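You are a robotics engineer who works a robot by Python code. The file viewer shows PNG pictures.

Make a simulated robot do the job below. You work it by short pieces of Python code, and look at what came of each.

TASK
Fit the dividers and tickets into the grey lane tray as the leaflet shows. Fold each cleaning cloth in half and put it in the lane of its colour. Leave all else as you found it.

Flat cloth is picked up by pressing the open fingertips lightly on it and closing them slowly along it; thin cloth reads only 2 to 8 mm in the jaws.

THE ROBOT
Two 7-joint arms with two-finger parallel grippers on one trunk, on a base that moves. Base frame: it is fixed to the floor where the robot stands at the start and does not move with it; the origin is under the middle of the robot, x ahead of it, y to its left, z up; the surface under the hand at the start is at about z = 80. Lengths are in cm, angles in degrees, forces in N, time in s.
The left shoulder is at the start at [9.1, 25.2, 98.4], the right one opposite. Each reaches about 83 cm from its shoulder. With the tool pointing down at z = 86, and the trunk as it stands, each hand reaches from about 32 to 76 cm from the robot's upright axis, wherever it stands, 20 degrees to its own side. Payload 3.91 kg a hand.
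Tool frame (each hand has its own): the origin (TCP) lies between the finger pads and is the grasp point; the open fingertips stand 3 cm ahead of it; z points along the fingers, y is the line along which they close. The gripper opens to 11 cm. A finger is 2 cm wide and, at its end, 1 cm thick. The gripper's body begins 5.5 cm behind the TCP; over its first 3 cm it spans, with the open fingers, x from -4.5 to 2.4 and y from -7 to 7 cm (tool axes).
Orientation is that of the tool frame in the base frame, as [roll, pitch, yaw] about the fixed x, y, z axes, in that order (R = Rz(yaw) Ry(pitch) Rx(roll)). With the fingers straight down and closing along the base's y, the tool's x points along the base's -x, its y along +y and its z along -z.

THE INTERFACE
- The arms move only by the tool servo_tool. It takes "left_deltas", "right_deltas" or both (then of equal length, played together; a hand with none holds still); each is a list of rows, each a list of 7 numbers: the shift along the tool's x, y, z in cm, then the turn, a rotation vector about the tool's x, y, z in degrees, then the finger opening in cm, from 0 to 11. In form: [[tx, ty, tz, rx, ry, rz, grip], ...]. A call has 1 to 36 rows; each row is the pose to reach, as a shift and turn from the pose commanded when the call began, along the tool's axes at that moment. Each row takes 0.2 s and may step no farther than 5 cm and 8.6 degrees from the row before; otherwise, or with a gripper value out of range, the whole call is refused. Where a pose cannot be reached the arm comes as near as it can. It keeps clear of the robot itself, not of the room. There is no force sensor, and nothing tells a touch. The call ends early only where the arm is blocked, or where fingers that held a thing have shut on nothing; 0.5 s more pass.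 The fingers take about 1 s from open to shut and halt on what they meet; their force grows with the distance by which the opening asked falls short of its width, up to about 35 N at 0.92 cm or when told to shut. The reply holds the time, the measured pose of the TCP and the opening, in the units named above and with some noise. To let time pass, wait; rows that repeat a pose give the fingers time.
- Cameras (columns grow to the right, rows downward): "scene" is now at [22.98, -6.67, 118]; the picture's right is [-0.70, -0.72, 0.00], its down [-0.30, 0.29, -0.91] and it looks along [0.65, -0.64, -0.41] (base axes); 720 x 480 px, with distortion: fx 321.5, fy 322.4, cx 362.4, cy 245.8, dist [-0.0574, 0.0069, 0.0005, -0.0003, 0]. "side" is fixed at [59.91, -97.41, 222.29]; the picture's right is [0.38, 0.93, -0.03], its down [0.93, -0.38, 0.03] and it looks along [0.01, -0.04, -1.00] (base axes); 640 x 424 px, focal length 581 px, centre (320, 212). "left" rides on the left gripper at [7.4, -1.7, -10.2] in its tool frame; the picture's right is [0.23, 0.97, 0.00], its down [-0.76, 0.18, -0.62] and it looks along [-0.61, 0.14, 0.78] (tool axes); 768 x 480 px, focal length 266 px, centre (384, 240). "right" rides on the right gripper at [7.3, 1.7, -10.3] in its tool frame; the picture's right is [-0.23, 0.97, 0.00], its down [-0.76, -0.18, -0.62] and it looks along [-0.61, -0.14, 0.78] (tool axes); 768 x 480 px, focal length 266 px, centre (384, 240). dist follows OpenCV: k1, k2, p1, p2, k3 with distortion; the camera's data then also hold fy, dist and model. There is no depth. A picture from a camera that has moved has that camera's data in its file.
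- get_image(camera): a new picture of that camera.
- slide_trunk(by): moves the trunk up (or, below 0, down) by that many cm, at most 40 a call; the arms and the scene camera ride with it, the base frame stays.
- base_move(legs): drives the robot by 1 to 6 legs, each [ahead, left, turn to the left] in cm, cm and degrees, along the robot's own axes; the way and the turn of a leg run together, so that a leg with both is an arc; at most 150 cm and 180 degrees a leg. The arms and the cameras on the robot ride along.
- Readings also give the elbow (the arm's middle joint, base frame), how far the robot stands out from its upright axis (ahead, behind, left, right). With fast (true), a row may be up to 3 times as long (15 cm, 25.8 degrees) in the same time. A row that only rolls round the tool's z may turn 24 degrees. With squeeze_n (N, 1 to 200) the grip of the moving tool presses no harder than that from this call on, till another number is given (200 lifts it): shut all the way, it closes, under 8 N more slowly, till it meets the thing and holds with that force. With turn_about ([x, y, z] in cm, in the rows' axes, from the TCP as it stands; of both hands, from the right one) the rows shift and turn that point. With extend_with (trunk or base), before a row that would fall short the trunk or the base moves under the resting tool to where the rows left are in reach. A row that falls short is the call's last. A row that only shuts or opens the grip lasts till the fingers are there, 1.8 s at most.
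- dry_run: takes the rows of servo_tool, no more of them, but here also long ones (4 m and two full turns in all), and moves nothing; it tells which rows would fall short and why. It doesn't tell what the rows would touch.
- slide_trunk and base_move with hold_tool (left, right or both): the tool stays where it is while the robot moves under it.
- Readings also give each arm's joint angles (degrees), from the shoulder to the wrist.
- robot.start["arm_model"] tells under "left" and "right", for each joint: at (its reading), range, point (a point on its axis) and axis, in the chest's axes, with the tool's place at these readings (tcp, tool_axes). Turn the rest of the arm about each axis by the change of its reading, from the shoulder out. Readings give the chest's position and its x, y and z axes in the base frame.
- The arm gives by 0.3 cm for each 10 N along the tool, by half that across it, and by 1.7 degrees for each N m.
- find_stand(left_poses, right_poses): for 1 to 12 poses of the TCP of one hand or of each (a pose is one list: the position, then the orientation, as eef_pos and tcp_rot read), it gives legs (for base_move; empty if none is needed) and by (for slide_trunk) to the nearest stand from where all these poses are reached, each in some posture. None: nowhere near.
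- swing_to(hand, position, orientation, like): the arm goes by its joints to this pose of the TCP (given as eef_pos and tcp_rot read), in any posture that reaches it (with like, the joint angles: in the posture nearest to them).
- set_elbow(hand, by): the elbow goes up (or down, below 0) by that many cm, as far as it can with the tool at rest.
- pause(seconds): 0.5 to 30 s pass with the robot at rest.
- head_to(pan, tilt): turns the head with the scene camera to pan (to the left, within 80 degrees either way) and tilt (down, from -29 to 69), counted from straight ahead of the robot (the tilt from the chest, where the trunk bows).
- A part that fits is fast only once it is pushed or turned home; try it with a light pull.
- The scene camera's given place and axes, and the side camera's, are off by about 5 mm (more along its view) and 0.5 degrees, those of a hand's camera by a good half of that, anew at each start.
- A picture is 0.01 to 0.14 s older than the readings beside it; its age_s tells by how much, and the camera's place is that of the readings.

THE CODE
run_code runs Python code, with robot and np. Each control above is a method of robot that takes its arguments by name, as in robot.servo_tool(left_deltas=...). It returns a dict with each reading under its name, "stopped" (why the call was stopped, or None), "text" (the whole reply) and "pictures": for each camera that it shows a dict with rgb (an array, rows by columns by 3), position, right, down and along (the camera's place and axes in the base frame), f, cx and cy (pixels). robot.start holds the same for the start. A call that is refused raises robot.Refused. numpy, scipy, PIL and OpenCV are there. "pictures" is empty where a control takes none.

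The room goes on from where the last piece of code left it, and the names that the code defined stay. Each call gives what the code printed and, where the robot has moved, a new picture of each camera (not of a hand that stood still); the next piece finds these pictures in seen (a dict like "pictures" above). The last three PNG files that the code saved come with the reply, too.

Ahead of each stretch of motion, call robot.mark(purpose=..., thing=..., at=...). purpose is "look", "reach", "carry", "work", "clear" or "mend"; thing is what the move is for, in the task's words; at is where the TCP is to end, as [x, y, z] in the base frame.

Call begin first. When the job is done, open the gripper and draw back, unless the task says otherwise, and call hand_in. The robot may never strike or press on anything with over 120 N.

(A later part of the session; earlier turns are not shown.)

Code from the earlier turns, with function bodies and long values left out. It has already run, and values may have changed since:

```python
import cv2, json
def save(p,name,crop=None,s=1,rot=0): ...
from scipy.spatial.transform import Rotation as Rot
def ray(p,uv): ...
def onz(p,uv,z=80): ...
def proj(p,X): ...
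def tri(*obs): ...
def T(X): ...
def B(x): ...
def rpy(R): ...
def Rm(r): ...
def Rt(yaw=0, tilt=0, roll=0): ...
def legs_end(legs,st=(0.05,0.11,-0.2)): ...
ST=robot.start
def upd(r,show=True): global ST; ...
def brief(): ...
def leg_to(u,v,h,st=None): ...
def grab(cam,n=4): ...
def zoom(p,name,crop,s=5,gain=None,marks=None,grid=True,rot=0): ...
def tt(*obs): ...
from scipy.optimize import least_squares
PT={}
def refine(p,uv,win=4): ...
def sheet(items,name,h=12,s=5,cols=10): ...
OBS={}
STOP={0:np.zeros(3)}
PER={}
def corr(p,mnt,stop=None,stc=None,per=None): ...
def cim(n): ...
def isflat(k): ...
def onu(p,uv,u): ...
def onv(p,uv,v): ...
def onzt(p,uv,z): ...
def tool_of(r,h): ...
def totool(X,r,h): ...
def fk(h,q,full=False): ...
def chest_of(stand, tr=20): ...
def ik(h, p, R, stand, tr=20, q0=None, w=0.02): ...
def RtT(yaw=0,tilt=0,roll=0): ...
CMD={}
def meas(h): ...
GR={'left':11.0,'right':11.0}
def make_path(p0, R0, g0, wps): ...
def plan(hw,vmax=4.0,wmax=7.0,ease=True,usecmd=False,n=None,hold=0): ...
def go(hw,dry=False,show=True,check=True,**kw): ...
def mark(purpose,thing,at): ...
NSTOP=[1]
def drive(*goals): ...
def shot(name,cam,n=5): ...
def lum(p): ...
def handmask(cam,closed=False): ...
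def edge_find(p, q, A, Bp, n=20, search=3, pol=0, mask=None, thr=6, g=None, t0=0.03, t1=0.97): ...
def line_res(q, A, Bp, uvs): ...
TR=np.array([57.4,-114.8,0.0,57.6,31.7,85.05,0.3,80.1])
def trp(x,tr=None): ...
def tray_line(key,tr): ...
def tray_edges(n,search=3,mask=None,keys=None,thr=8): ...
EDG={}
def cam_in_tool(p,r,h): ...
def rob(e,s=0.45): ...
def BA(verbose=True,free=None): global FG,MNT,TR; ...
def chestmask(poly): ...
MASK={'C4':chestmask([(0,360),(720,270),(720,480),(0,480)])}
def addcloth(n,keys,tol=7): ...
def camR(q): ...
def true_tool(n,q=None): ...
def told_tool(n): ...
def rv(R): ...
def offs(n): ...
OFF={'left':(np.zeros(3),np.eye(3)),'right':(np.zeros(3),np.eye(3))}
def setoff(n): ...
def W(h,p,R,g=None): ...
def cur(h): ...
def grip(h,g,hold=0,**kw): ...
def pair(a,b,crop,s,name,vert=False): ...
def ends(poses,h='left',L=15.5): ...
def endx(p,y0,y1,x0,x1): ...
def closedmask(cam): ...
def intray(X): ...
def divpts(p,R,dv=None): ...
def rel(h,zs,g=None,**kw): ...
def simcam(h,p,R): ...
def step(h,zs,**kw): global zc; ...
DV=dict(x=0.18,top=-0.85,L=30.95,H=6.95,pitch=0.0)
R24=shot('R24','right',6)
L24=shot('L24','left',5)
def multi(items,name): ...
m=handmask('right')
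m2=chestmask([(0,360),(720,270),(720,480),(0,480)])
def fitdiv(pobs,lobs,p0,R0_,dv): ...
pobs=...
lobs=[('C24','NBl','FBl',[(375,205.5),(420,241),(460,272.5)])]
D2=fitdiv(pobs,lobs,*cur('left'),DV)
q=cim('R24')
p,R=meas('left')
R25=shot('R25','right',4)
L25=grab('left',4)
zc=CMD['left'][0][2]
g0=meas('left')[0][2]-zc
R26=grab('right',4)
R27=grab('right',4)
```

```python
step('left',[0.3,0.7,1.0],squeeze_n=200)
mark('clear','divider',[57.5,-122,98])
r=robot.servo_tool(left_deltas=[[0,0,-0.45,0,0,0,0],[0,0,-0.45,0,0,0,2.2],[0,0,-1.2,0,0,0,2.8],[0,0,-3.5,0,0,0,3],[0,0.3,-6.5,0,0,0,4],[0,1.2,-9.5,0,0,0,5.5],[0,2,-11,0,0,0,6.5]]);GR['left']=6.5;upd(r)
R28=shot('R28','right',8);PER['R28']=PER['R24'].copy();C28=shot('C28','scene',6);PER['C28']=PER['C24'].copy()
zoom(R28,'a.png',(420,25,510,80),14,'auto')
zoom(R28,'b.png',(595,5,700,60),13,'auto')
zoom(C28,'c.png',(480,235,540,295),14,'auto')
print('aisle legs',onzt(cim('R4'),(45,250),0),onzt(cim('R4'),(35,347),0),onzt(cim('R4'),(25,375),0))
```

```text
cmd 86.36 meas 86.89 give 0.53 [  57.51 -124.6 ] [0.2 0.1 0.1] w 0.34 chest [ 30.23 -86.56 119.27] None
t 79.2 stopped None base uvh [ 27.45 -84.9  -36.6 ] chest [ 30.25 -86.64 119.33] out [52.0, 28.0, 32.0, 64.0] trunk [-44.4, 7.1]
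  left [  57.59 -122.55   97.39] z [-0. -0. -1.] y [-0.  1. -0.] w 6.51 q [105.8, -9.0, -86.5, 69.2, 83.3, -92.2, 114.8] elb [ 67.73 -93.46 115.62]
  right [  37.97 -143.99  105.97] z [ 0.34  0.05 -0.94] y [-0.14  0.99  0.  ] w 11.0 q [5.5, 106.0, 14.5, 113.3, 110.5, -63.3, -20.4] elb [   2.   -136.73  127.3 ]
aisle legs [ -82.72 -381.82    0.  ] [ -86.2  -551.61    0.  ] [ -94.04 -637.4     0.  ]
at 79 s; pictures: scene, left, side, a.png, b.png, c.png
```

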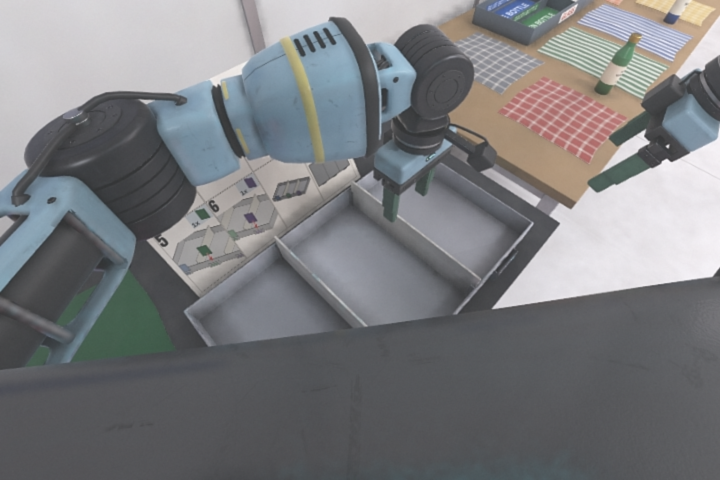

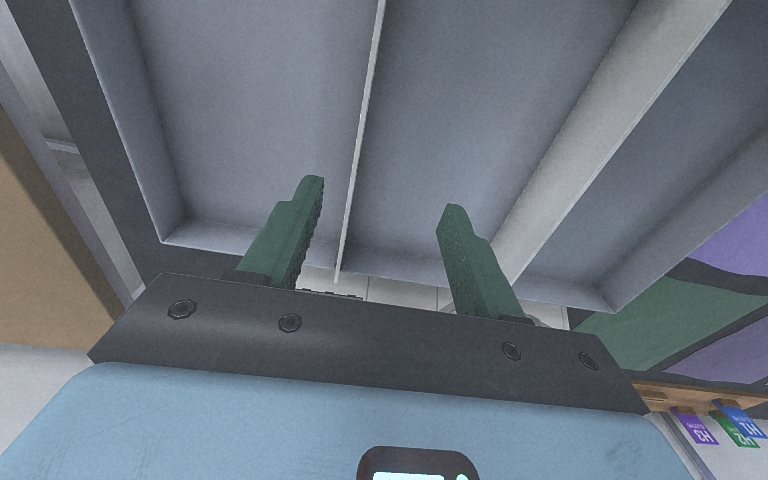

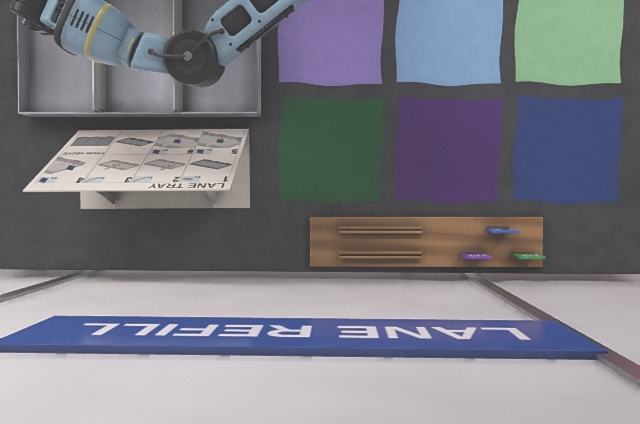

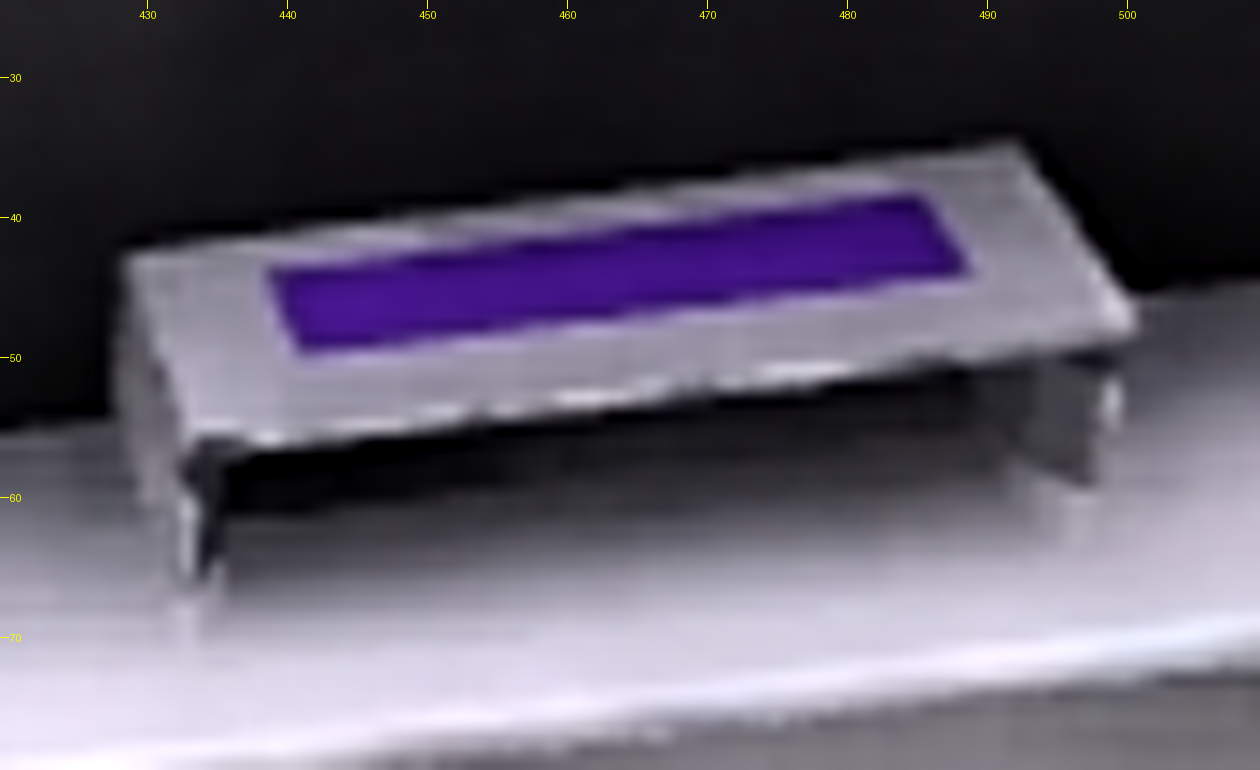

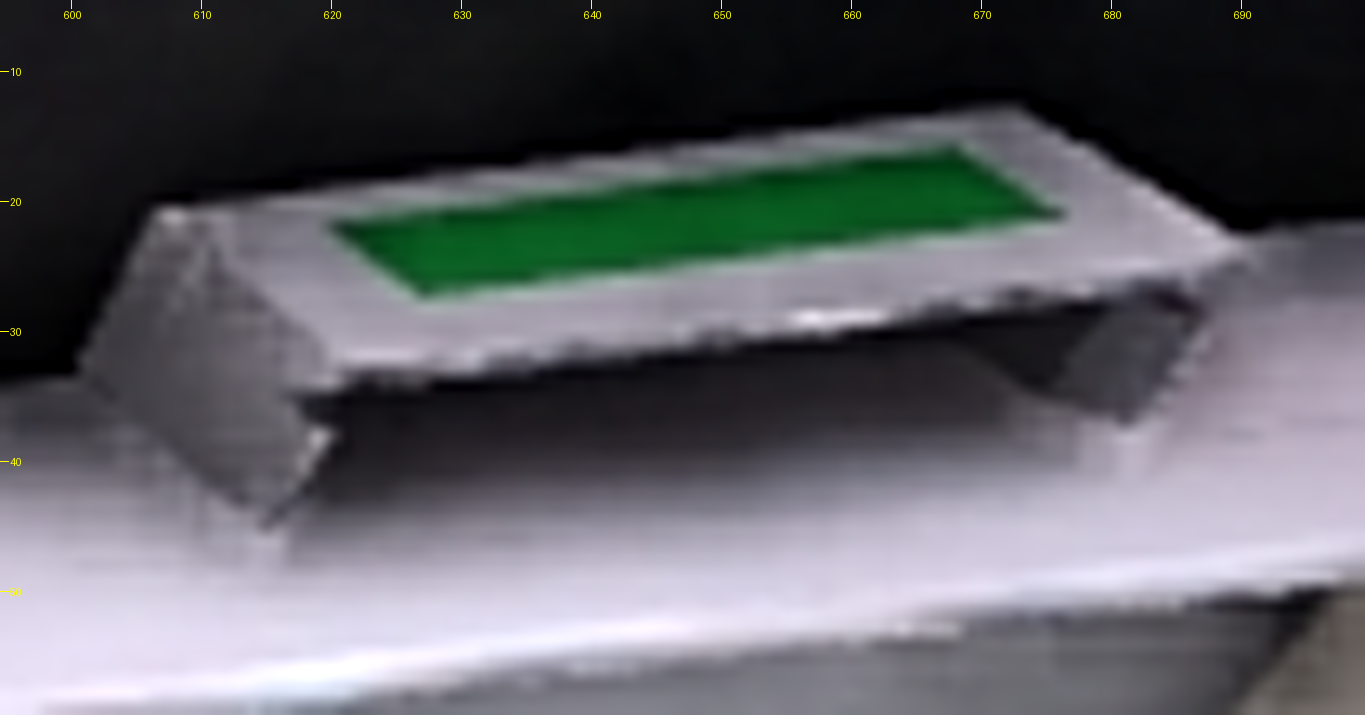

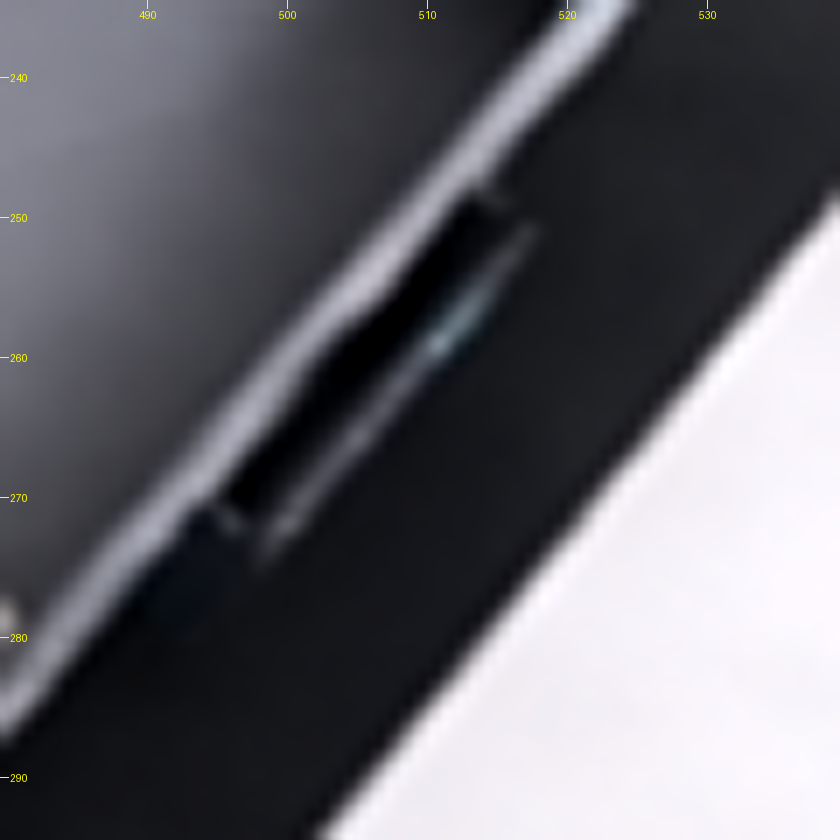

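```python
q=cim('R28');c=cim('C28')
for nm_,a,b in [('top-left',(501,48.5),(498,275)),('top-right',(432.5,57),(518,250.5)),('side wall left',(497.3,59.5),(494.3,270.3)),('side wall right',(433.3,67),(513.5,247.8))]:
    X,e=tt((q,a),(c,b));print(nm_,intray(X),e)
for uv in [(428.3,42.3),(492.3,34.4),(606,20.3),(672.8,12.3)]: print('bottom',intray(onzt(q,uv,TR[7])))
for uv in [(433.3,67),(497.3,59.5),(615,45.3),(681,37.5)]: print('side top at wall',intray(onu(q,uv,TR[0]-TR[4]/2)))
c3=cim('C3')
for uv in [(391,460.7),(493.6,417.5),(577.5,379.5)]: print('C3 bottom-left',intray(onzt(c3,uv,TR[7])))
for k in('H1L','H1R','H2L','H2R','H3L','H3R'):print(k,PT[k])
def virt(p,R,stand):
    # pose at another stand -> same pose relative to the robot at the present stand
    x,y,hd=ST['robot x, y, heading'];b=T([x,y,0]);Q=Rot.from_euler('z',hd+22.6-stand[2],degrees=True).as_matrix()
    return b+Q@(np.array(p,float)-[stand[0],stand[1],0]),Q@R
def chk(h,stand,poses,tr=20,q0=None):
    for k,(p,R) in poses.items():
        q,e,er,pts=ik(h,p,R,stand,tr,q0);a=np.radians(stand[2]);M=np.array([[np.cos(a),np.sin(a),0],[-np.sin(a),np.cos(a),0],[0,0,1]])
        b=np.array([stand[0],stand[1],0]);print('   ',k,q.round(0),round(e,1),round(er,1),'elb',pts[3].round(0),'wrist(robot)',(M@(pts[5]-b)).round(0),'elb(robot)',(M@(pts[3]-b)).round(0))
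for t in(25,):
  R=RtT(0,t)
  for st,ps in [((19,-70,-50),{'H1':([100,-29,89],R),'H1up':([97,-29,96],R),'h1':([40,-96,88],R),'h1up':([40,-96,95],R)}),
              ((26,-66,-45),{'H2':([106,-23,89],R),'H2up':([103,-23,96],R),'H3':([106,-35,89],R)}),
              ((14,-82,-50),{'h2':([40,-115,88],R),'h2up':([40,-115,95],R)}),
              ((14,-100,-50),{'h3':([40,-134,88],R)})]:
    print(t,st);chk('left',st,ps)
```

```text
top-left [-17.06 -15.31  82.84] [0.1, 0.1]
top-right [-17.03 -22.45  82.95] [0.03, 0.03]
side wall left [-16.09 -15.5   83.03] [0.05, 0.05]
side wall right [-16.09 -22.3   83.02] [0.04, 0.04]
bottom [-17.18 -22.42  80.01]
bottom [-17.19 -15.46  80.01]
bottom [-17.2   -3.28  80.01]
bottom [-17.18   3.79  80.01]
side top at wall [-16.04 -22.31  82.99]
side top at wall [-16.02 -15.5   83.01]
side top at wall [-16.    -3.13  82.96]
side top at wall [-15.98   3.71  82.97]
C3 bottom-left [-17.08  22.48  80.01]
C3 bottom-left [-17.1    3.36  80.01]
C3 bottom-left [-17.05 -15.93  80.01]
H1L [100.37 -25.9   88.59]
H1R [100.41 -31.9   88.5 ]
H2L [106.3  -19.93  88.56]
H2R [106.32 -25.97  88.58]
H3L [106.32 -31.89  88.6 ]
H3R [106.31 -37.83  88.69]
25 (19, -70, -50)
    H1 [ 116.  104. -119.   56.  104.  -44.   -1.] 0.0 0.0 elb [ 63. -32. 117.] wrist(robot) [ 15.  82. 106.] elb(robot) [ -1.  58. 117.]
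    H1up [ 113.  115. -100.   71.   90.  -56.    7.] 0.0 0.0 elb [ 58. -29. 118.] wrist(robot) [ 14.  80. 113.] elb(robot) [ -6.  57. 118.]
    h1 [ 105.   -2. -108.  110.   70. -100.  165.] 0.0 0.0 elb [ 60. -85. 114.] wrist(robot) [ 28.  -7. 105.] elb(robot) [ 38.  21. 114.]
    h1up [ 118.   -2. -106.  114.   83.  -97.  166.] 0.0 0.0 elb [ 60. -86. 121.] wrist(robot) [ 28.  -7. 112.] elb(robot) [ 38.  21. 121.]
25 (26, -66, -45)
    H2 [ 107.   98. -114.   55.  109.  -42.   -2.] 0.0 0.0 elb [ 69. -27. 117.] wrist(robot) [ 20.  81. 106.] elb(robot) [  3.  59. 117.]
    H2up [ 111.  109. -100.   70.   91.  -56.    7.] 0.0 0.0 elb [ 64. -23. 118.] wrist(robot) [ 18.  79. 113.] elb(robot) [ -3.  58. 118.]
    H3 [  97.   96. -101.   74.   86.  -44.   29.] 0.0 0.0 elb [ 70. -28. 118.] wrist(robot) [ 29.  73. 106.] elb(robot) [  4.  59. 118.]
25 (14, -82, -50)
    h2 [ 106.   -0. -107.   95.   69.  -95.  149.] 0.0 0.0 elb [ 55. -97. 114.] wrist(robot) [ 37.  -7. 105.] elb(robot) [ 38.  22. 114.]
    h2up [ 117.   -0. -106.   99.   80.  -95.  150.] 0.0 0.0 elb [ 56. -97. 121.] wrist(robot) [ 37.  -7. 112.] elb(robot) [ 38.  22. 121.]
25 (14, -100, -50)
    h3 [ 105.   -1. -107.   93.   69.  -95.  148.] 0.0 0.0 elb [  55. -115.  114.] wrist(robot) [ 38.  -8. 105.] elb(robot) [ 38.  21. 114.]
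at 79 s; pictures: none, as the robot has not moved
```

```python
def vdry(h,stand,wps):
    # dry-run a path as it would be from another stand (long rows allowed)
    p0,R0_=meas(h);rows=[]
    for p,R in wps:
        p,R=virt(p,R,stand);rows.append([float(x) for x in np.r_[R0_.T@(p-p0),rv(R0_.T@R),GR[h]]])
    try: print(stand,robot.dry_run(**{h+'_deltas':rows})['text'])
    except Exception as e: print(stand,'refused',e)
Rk=RtT(0,25)
for st in [(20,-69,-43),(18,-68,-43),(22,-68,-43)]:
    vdry('left',st,[([66,-86,101],RtT(0,10)),([80,-58,101],RtT(0,20)),([94,-29,96],Rk),([100,-29,88.7],Rk),([94,-31,96],Rk),([80,-58,99],Rk),([68,-84,99],Rk),([48,-96,98],Rk),([39,-96,93],Rk),([40.3,-96,87.5],Rk)])
```

```text
(20, -69, -43) every row is in reach
(18, -68, -43) every row is in reach
(22, -68, -43) every row is in reach
at 79 s; pictures: scene, side
```

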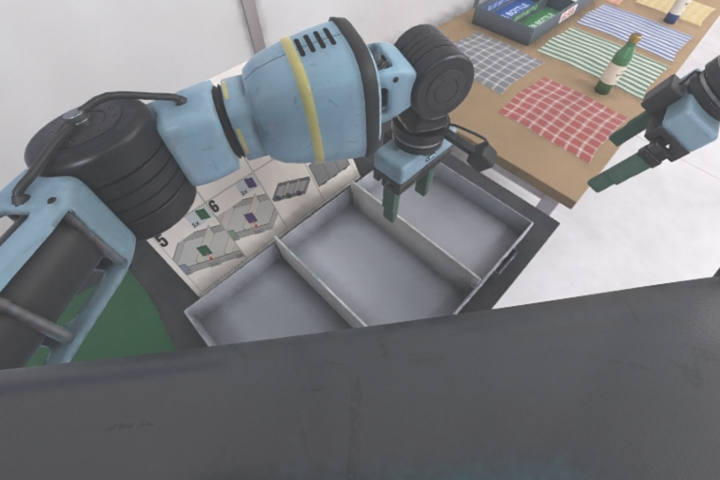

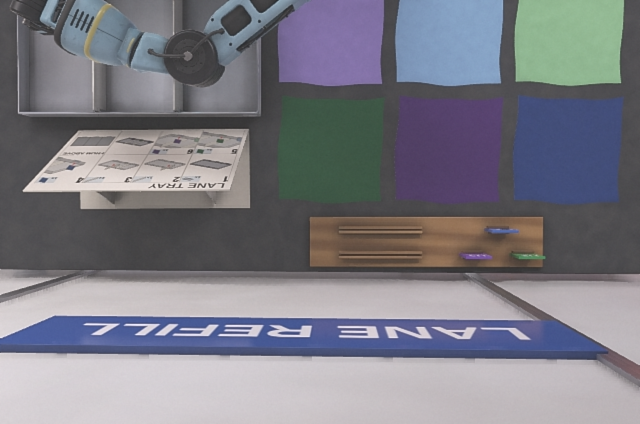

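```python
mark('reach','blue ticket',[100,-28.9,88.7])
drive((20,-68.5,-43))
OFF['left']=(np.array([-0.2,0,0.1]),np.eye(3))
w={'left':[W('left',[66,-86,101],RtT(0,10),7.5),W('left',[81,-57,101],RtT(0,20),8),W('left',[96.5,-28.9,95],Rk,8.5)]}
go(w,dry=True)
go(w)
```

```text
t 81.3 stopped None base uvh [ 20.2  -68.55 -43.1 ] chest [ 22.72 -70.57 119.31] out [52.0, 28.0, 32.0, 64.0] trunk [-44.4, 7.0]
  left [  45.88 -109.36   97.34] z [-0.  0. -1.] y [0.11 0.99 0.  ] w 6.51 q [105.8, -9.2, -86.5, 68.8, 83.3, -92.3, 114.6] elb [ 59.17 -81.52 115.6 ]
  right [  24.02 -128.43  105.95] z [ 0.34  0.01 -0.94] y [-0.03  1.    0.  ] w 11.0 q [5.5, 106.0, 14.5, 113.3, 110.5, -63.3, -20.4] elb [ -10.94 -117.09  127.3 ]
27 rows: every row is in reach
t 87.1 stopped None base uvh [ 20.2  -68.53 -43.1 ] chest [ 22.66 -70.44 119.49] out [50.0, 28.0, 86.0, 64.0] trunk [-44.4, 7.0]
  left [ 96.65 -28.79  94.93] z [ 0.42 -0.   -0.91] y [ 0.  1. -0.] w 8.42 q [109.9, 106.9, -101.1, 77.3, 86.3, -53.7, 16.0] elb [ 58.63 -24.78 118.3 ]
  right [  24.   -128.39  105.97] z [ 0.34  0.01 -0.94] y [-0.03  1.    0.  ] w 11.0 q [4.9, 106.2, 14.5, 113.2, 110.5, -62.9, -20.5] elb [ -10.84 -117.04  127.49]
   left 27 rows; err [-0.05  0.11  0.03] [-0.  -0.  -0.1]
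at 87 s; pictures: scene, right, left, side
```

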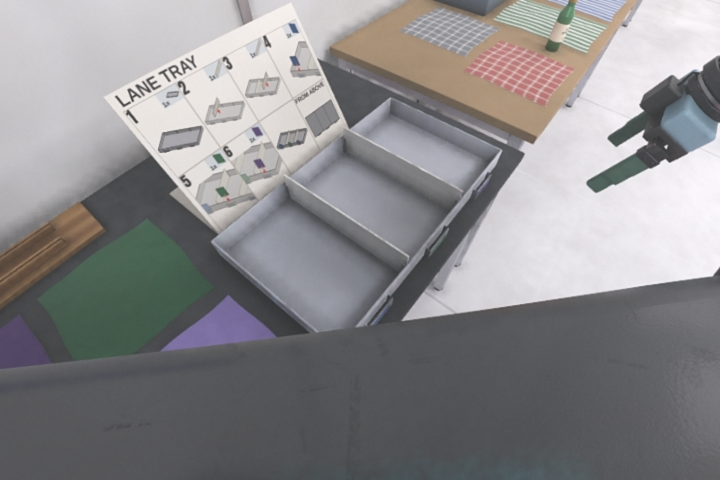

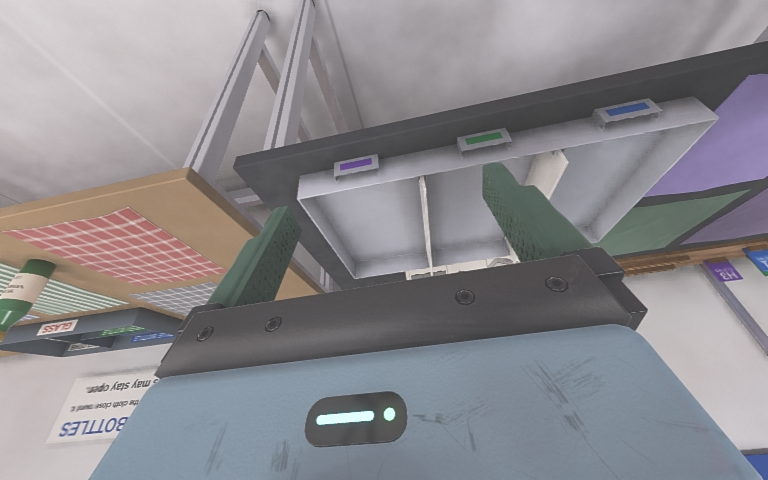

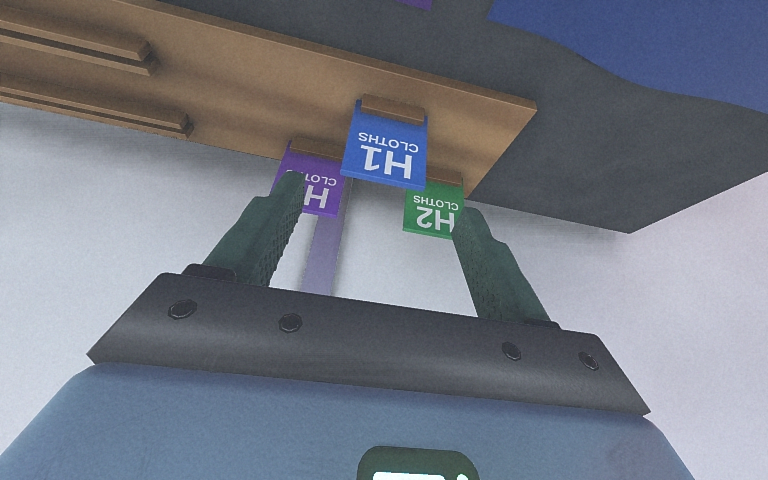

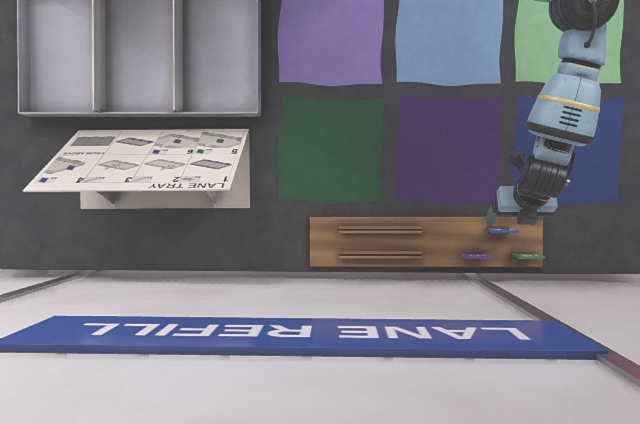

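```python
L30=shot('L30','left',8);C30=shot('C30','scene',6);R30=shot('R30','right',6)
PER['L30']=np.zeros(6);PER['C30']=np.zeros(6);PER['R30']=np.zeros(6)
it=addcloth('C30',['dgNL','dgNR','dgFL','dgFR','lpFR','dpFR'])+addcloth('L30',['dbFR','dpFL','rackNL'],10)
sheet(it,'b.png')
q=cim('L30')
zoom(L30,'a.png',(325,85,475,245),8,'auto',marks=[proj(q,B(PT[k])) for k in('H1L','H1R','H2L','H2R','H3L','H3R')])
```

```text
dgNL [ 93.52 393.31] [ 95.36 391.44]
dgNR [213.2  287.16] [213.6  286.68]
dgFL [ 35.56 299.39] [ 36.06 298.88]
dgFR [146.25 218.44] [146.82 218.09]
lpFR [227.35 294.94] [227.75 294.47]
dpFR [ 18.39 314.14] [ 18.67 314.06]
dbFR [484.56  17.72] [485.86  18.43]
dpFL missed [425.47   8.66] None
rackNL [534.44 109.2 ] [536.95 109.9 ]
at 87 s; pictures: b.png, a.png
```

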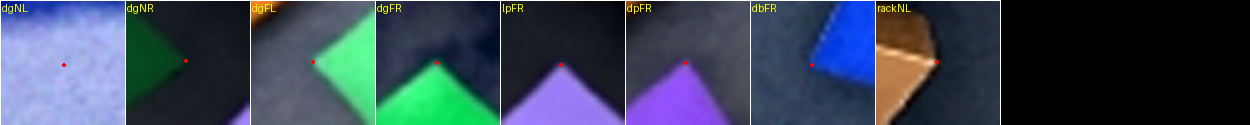

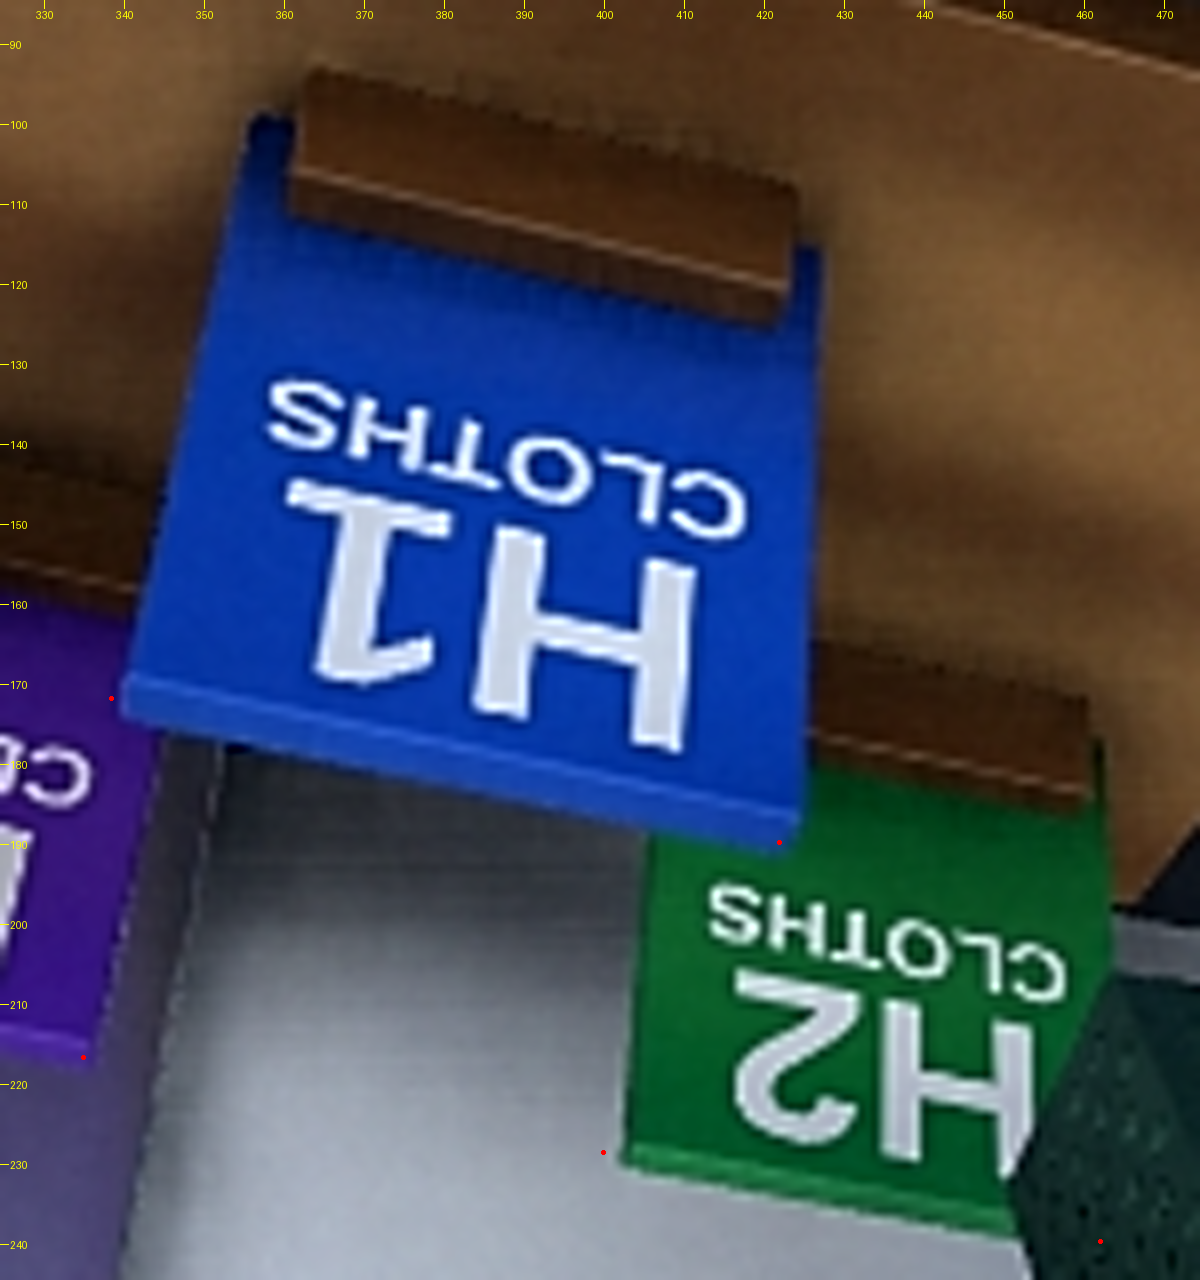

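```python
OBS.pop(('C30','dgNL'))
for k,uv in {'H1R':(339.8,171.5),'H1L':(423.5,188.8),'H2R':(402.2,228.8),'H3L':(336,216)}.items(): OBS[('L30',k)]=np.array(uv)
MASK['C30']=MASK['C4']
EDG['C30']=tray_edges('C30',search=3,mask=MASK['C4']);EDG['R30']=tray_edges('R30',search=4);BA(False)
EDG['R30']=tray_edges('R30',search=2);BA(False)
setoff('L30');print(TR,STOP[NSTOP[0]],PER['L30'])
TK=np.array([6.0,0.6,7.5])
def tkpts(p,R,tk=None):
    w_,t_,h_=TK if tk is None else tk
    return {f+tb+s:p+R@np.array([sx*t_/2,sy*w_/2,z]) for f,sx in(('f',-1),('b',1)) for tb,z in(('T',0),('B',-h_)) for s,sy in(('L',1),('R',-1))}
def fittk(q,pobs,p0,R0_,sig=(.3,.3,.3,.3,1,1),size=False,lobs=(),show=True):
    def un(x): return p0+x[:3],Rot.from_rotvec(np.radians(x[3:6])).as_matrix()@R0_,TK+x[6:]
    def f(x):
        D=tkpts(*un(x));res=[(proj(q,B(D[k]))-uv)/0.4 for k,uv in pobs]+[line_res(q,D[a],D[b],np.array(e,float))/0.4*min(1,np.sqrt(4/len(e))) for a,b,e in lobs]
        return np.concatenate(res+[x[:6]/np.array(sig),x[6:]/(np.array([.05,.1,.2]) if size else 1e-4)])
    s=least_squares(f,np.zeros(9));p,R,tk=un(s.x)
    if show: print('ticket top',p,'rot',rv(R),'size',tk,'res',np.abs(s.fun[:-9]*0.4).max().round(1))
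    return p,R,tk
pobs=[('fTR',(340.3,168.8)),('bTR',(339.3,174.2)),('fTL',(424.8,186.3)),('bTL',(422.3,191.3)),('fBR',(355.5,98.3)),('fBL',(427.2,115.3))]
tp,tR,tk=fittk(cim('L30'),pobs,(PT['H1L']+PT['H1R'])/2,np.eye(3),sig=(.1,.1,.1,.1,.7,1),size=True)
print(PT['H1L'],PT['H1R'],PT['rackNL'])
```

```text
left off [-0.15 -0.19  0.03] [-0.21  0.01 -0.11]
[  57.23 -115.      0.14   57.74   32.     84.85    0.37   80.07] [-0.23  0.15 -0.09] [-0.12  0.08 -0.03 -0.05 -0.08  0.06]
ticket top [100.38 -28.87  88.55] rot [-0.03 -0.03  0.48] size [6.01 0.58 7.45] res 0.4
[100.35 -25.87  88.57] [100.42 -31.87  88.53] [ 97.21 -17.96  81.21]
at 87 s; pictures: none, as the robot has not moved
```

```python
TK=np.array([6.0,0.6,7.45])
def pick_ticket(tp,yaw,name,dest):
    Rg=Rot.from_euler('z',yaw,degrees=True).as_matrix()@Rk
    pg=tp+[-0.6,0,0.1]
    go({'left':[W('left',pg+[-0.9,0,2.2],Rg,7.8),W('left',pg,Rg,7.4)]},vmax=2.2)
    mark('carry',name,dest)
    p,R=meas('left');up=R.T@np.array([0,0,1.])
    r=robot.servo_tool(left_deltas=[[0,0,0,0,0,0,0]]*2+[[float(x) for x in up*z]+[0,0,0,0] for z in (0.3,0.7,1.2,1.8,2.4,2.8)]);GR['left']=0;upd(r)
pick_ticket(tp,0.4,'blue ticket',trp([-17,19,88]))
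L31=shot('L31','left',6)
zoom(L31,'a.png',(280,60,510,270),5.5,'auto')
```

```text
t 88.7 stopped None base uvh [ 20.2  -68.53 -43.1 ] chest [ 22.67 -70.44 119.49] out [50.0, 28.0, 88.0, 64.0] trunk [-44.4, 7.0]
  left [ 99.92 -28.7   88.63] z [ 0.42  0.01 -0.91] y [-0.01  1.   -0.  ] w 7.39 q [106.9, 96.3, -113.0, 63.0, 98.8, -41.3, 10.5] elb [ 63.36 -28.33 117.7 ]
  right [  24.01 -128.39  105.98] z [ 0.34  0.01 -0.94] y [-0.03  1.    0.  ] w 11.0 q [5.0, 106.2, 14.5, 113.2, 110.5, -62.9, -20.5] elb [ -10.84 -117.04  127.49]
   left 6 rows; err [ 0.   -0.01  0.  ] [-0.21 -0.09  0.19]
t 90.8 stopped None base uvh [ 20.2  -68.53 -43.1 ] chest [ 22.67 -70.44 119.49] out [50.0, 28.0, 88.0, 64.0] trunk [-44.4, 7.0]
  left [ 99.95 -28.71  91.44] z [ 0.42  0.01 -0.91] y [-0.01  1.   -0.  ] w 5.9 q [107.9, 98.5, -107.5, 65.2, 94.4, -46.7, 11.6] elb [ 62.52 -27.59 118.  ]
  right [  24.01 -128.38  105.98] z [ 0.34  0.01 -0.94] y [-0.03  1.    0.  ] w 11.0 q [4.9, 106.2, 14.5, 113.2, 110.5, -62.9, -20.5] elb [ -10.84 -117.04  127.49]
at 91 s; pictures: scene, left, side, a.png
```

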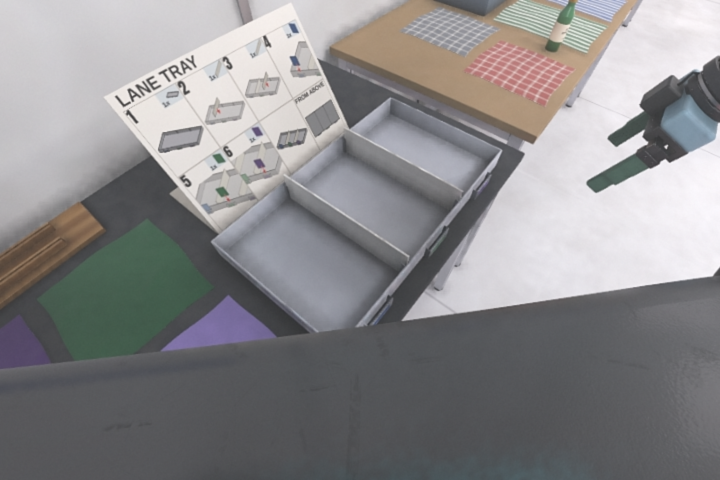

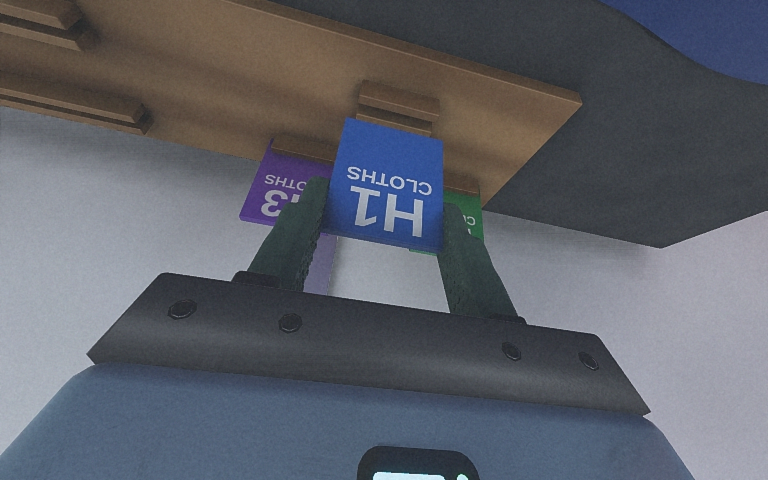

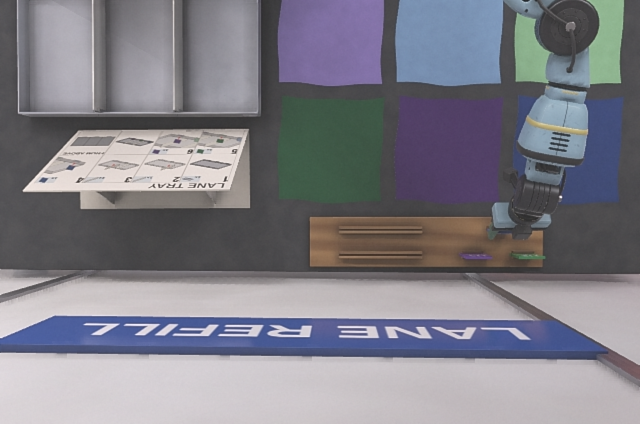

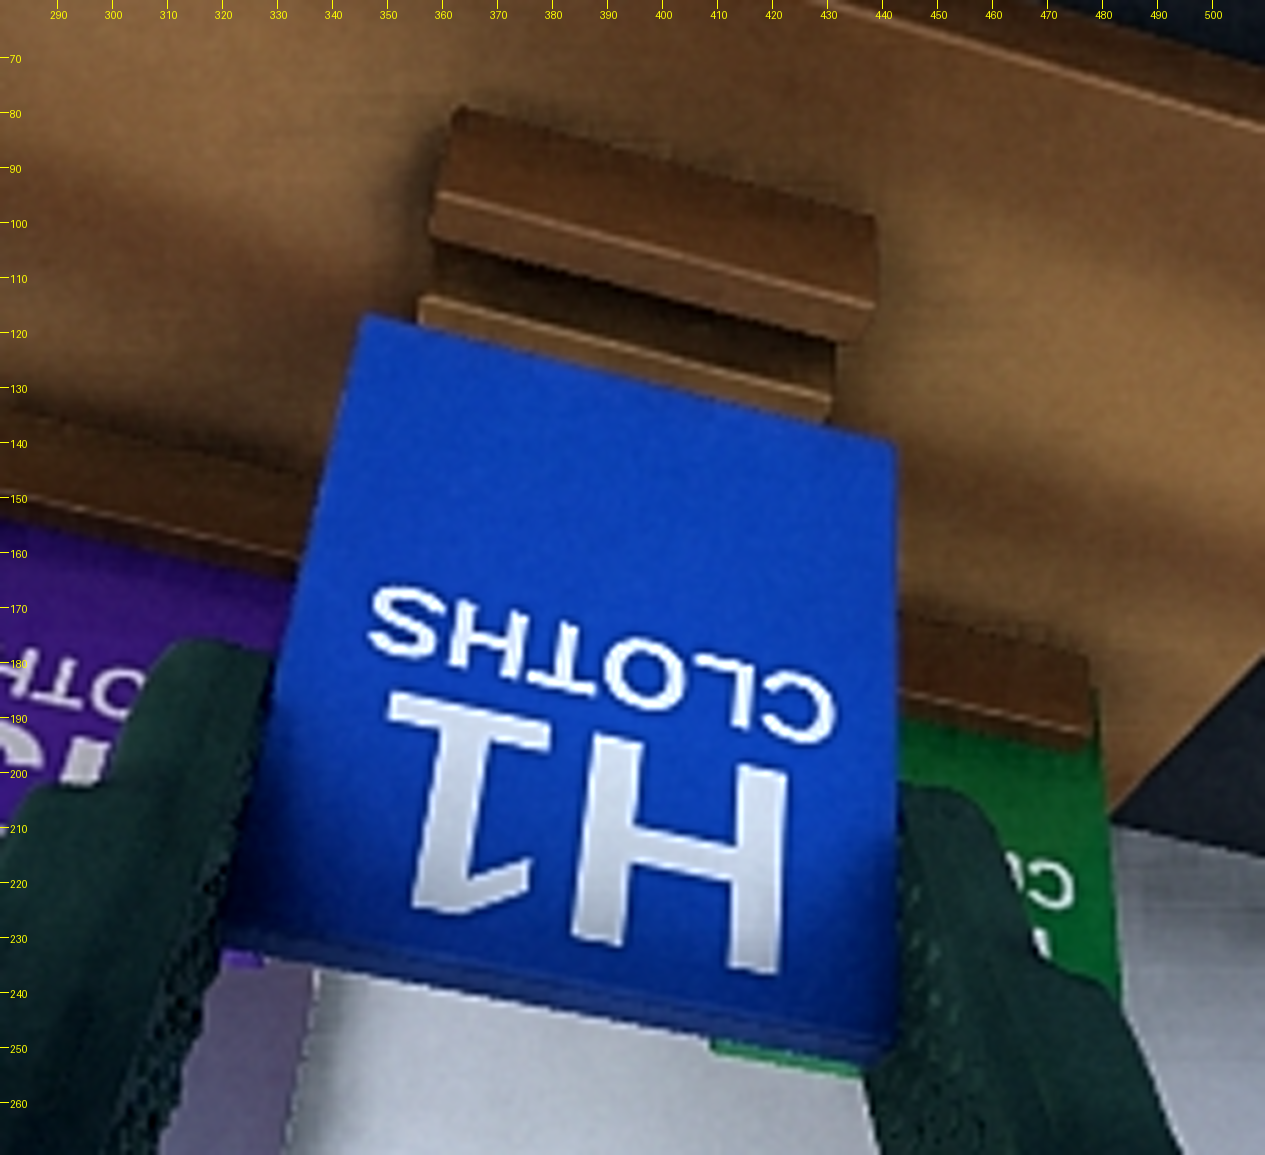

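```python
Rh=Rot.from_euler('z',TR[2],degrees=True).as_matrix()@Rk
OFF['left']=(np.array([-0.05,0.1,0.1]),np.eye(3))
hv=trp([-17.7,19.0,93.0])
w={'left':[W('left',[96,-32,96],Rk),W('left',[81,-58,99],Rk),W('left',[68,-84,100],Rk),W('left',[49,-95,99],Rk),W('left',hv+[1.5,0,3.5],Rh),W('left',hv,Rh)]}
go(w,dry=True,vmax=3.7)
go(w,vmax=3.7)
L32=shot('L32','left',8);R32=shot('R32','right',6)
zoom(L32,'a.png',(280,30,510,270),5,'auto')
pair(L31,L32,(300,100,480,270),4,'b.png')
zoom(R32,'c.png',(570,80,730,200),7,'auto')
```

```text
30 rows: every row is in reach
t 97.2 stopped None base uvh [ 20.19 -68.52 -43.1 ] chest [ 22.72 -70.53 119.21] out [50.0, 28.0, 32.0, 64.0] trunk [-44.4, 7.0]
  left [ 39.41 -96.11  92.65] z [ 0.42  0.   -0.91] y [0. 1. 0.] w 5.88 q [111.3, -11.9, -104.5, 102.7, 77.6, -99.1, 158.7] elb [ 58.01 -82.32 117.49]
  right [  24.   -128.39  105.98] z [ 0.34  0.01 -0.94] y [-0.03  1.    0.  ] w 11.0 q [6.0, 105.9, 14.5, 113.3, 110.5, -63.6, -20.4] elb [ -10.95 -117.07  127.22]
   left 30 rows; err [-0.12  0.04 -0.25] [ 0.18  0.2  -0.16]
at 97 s; pictures: scene, left, side, a.png, b.png, c.png
```

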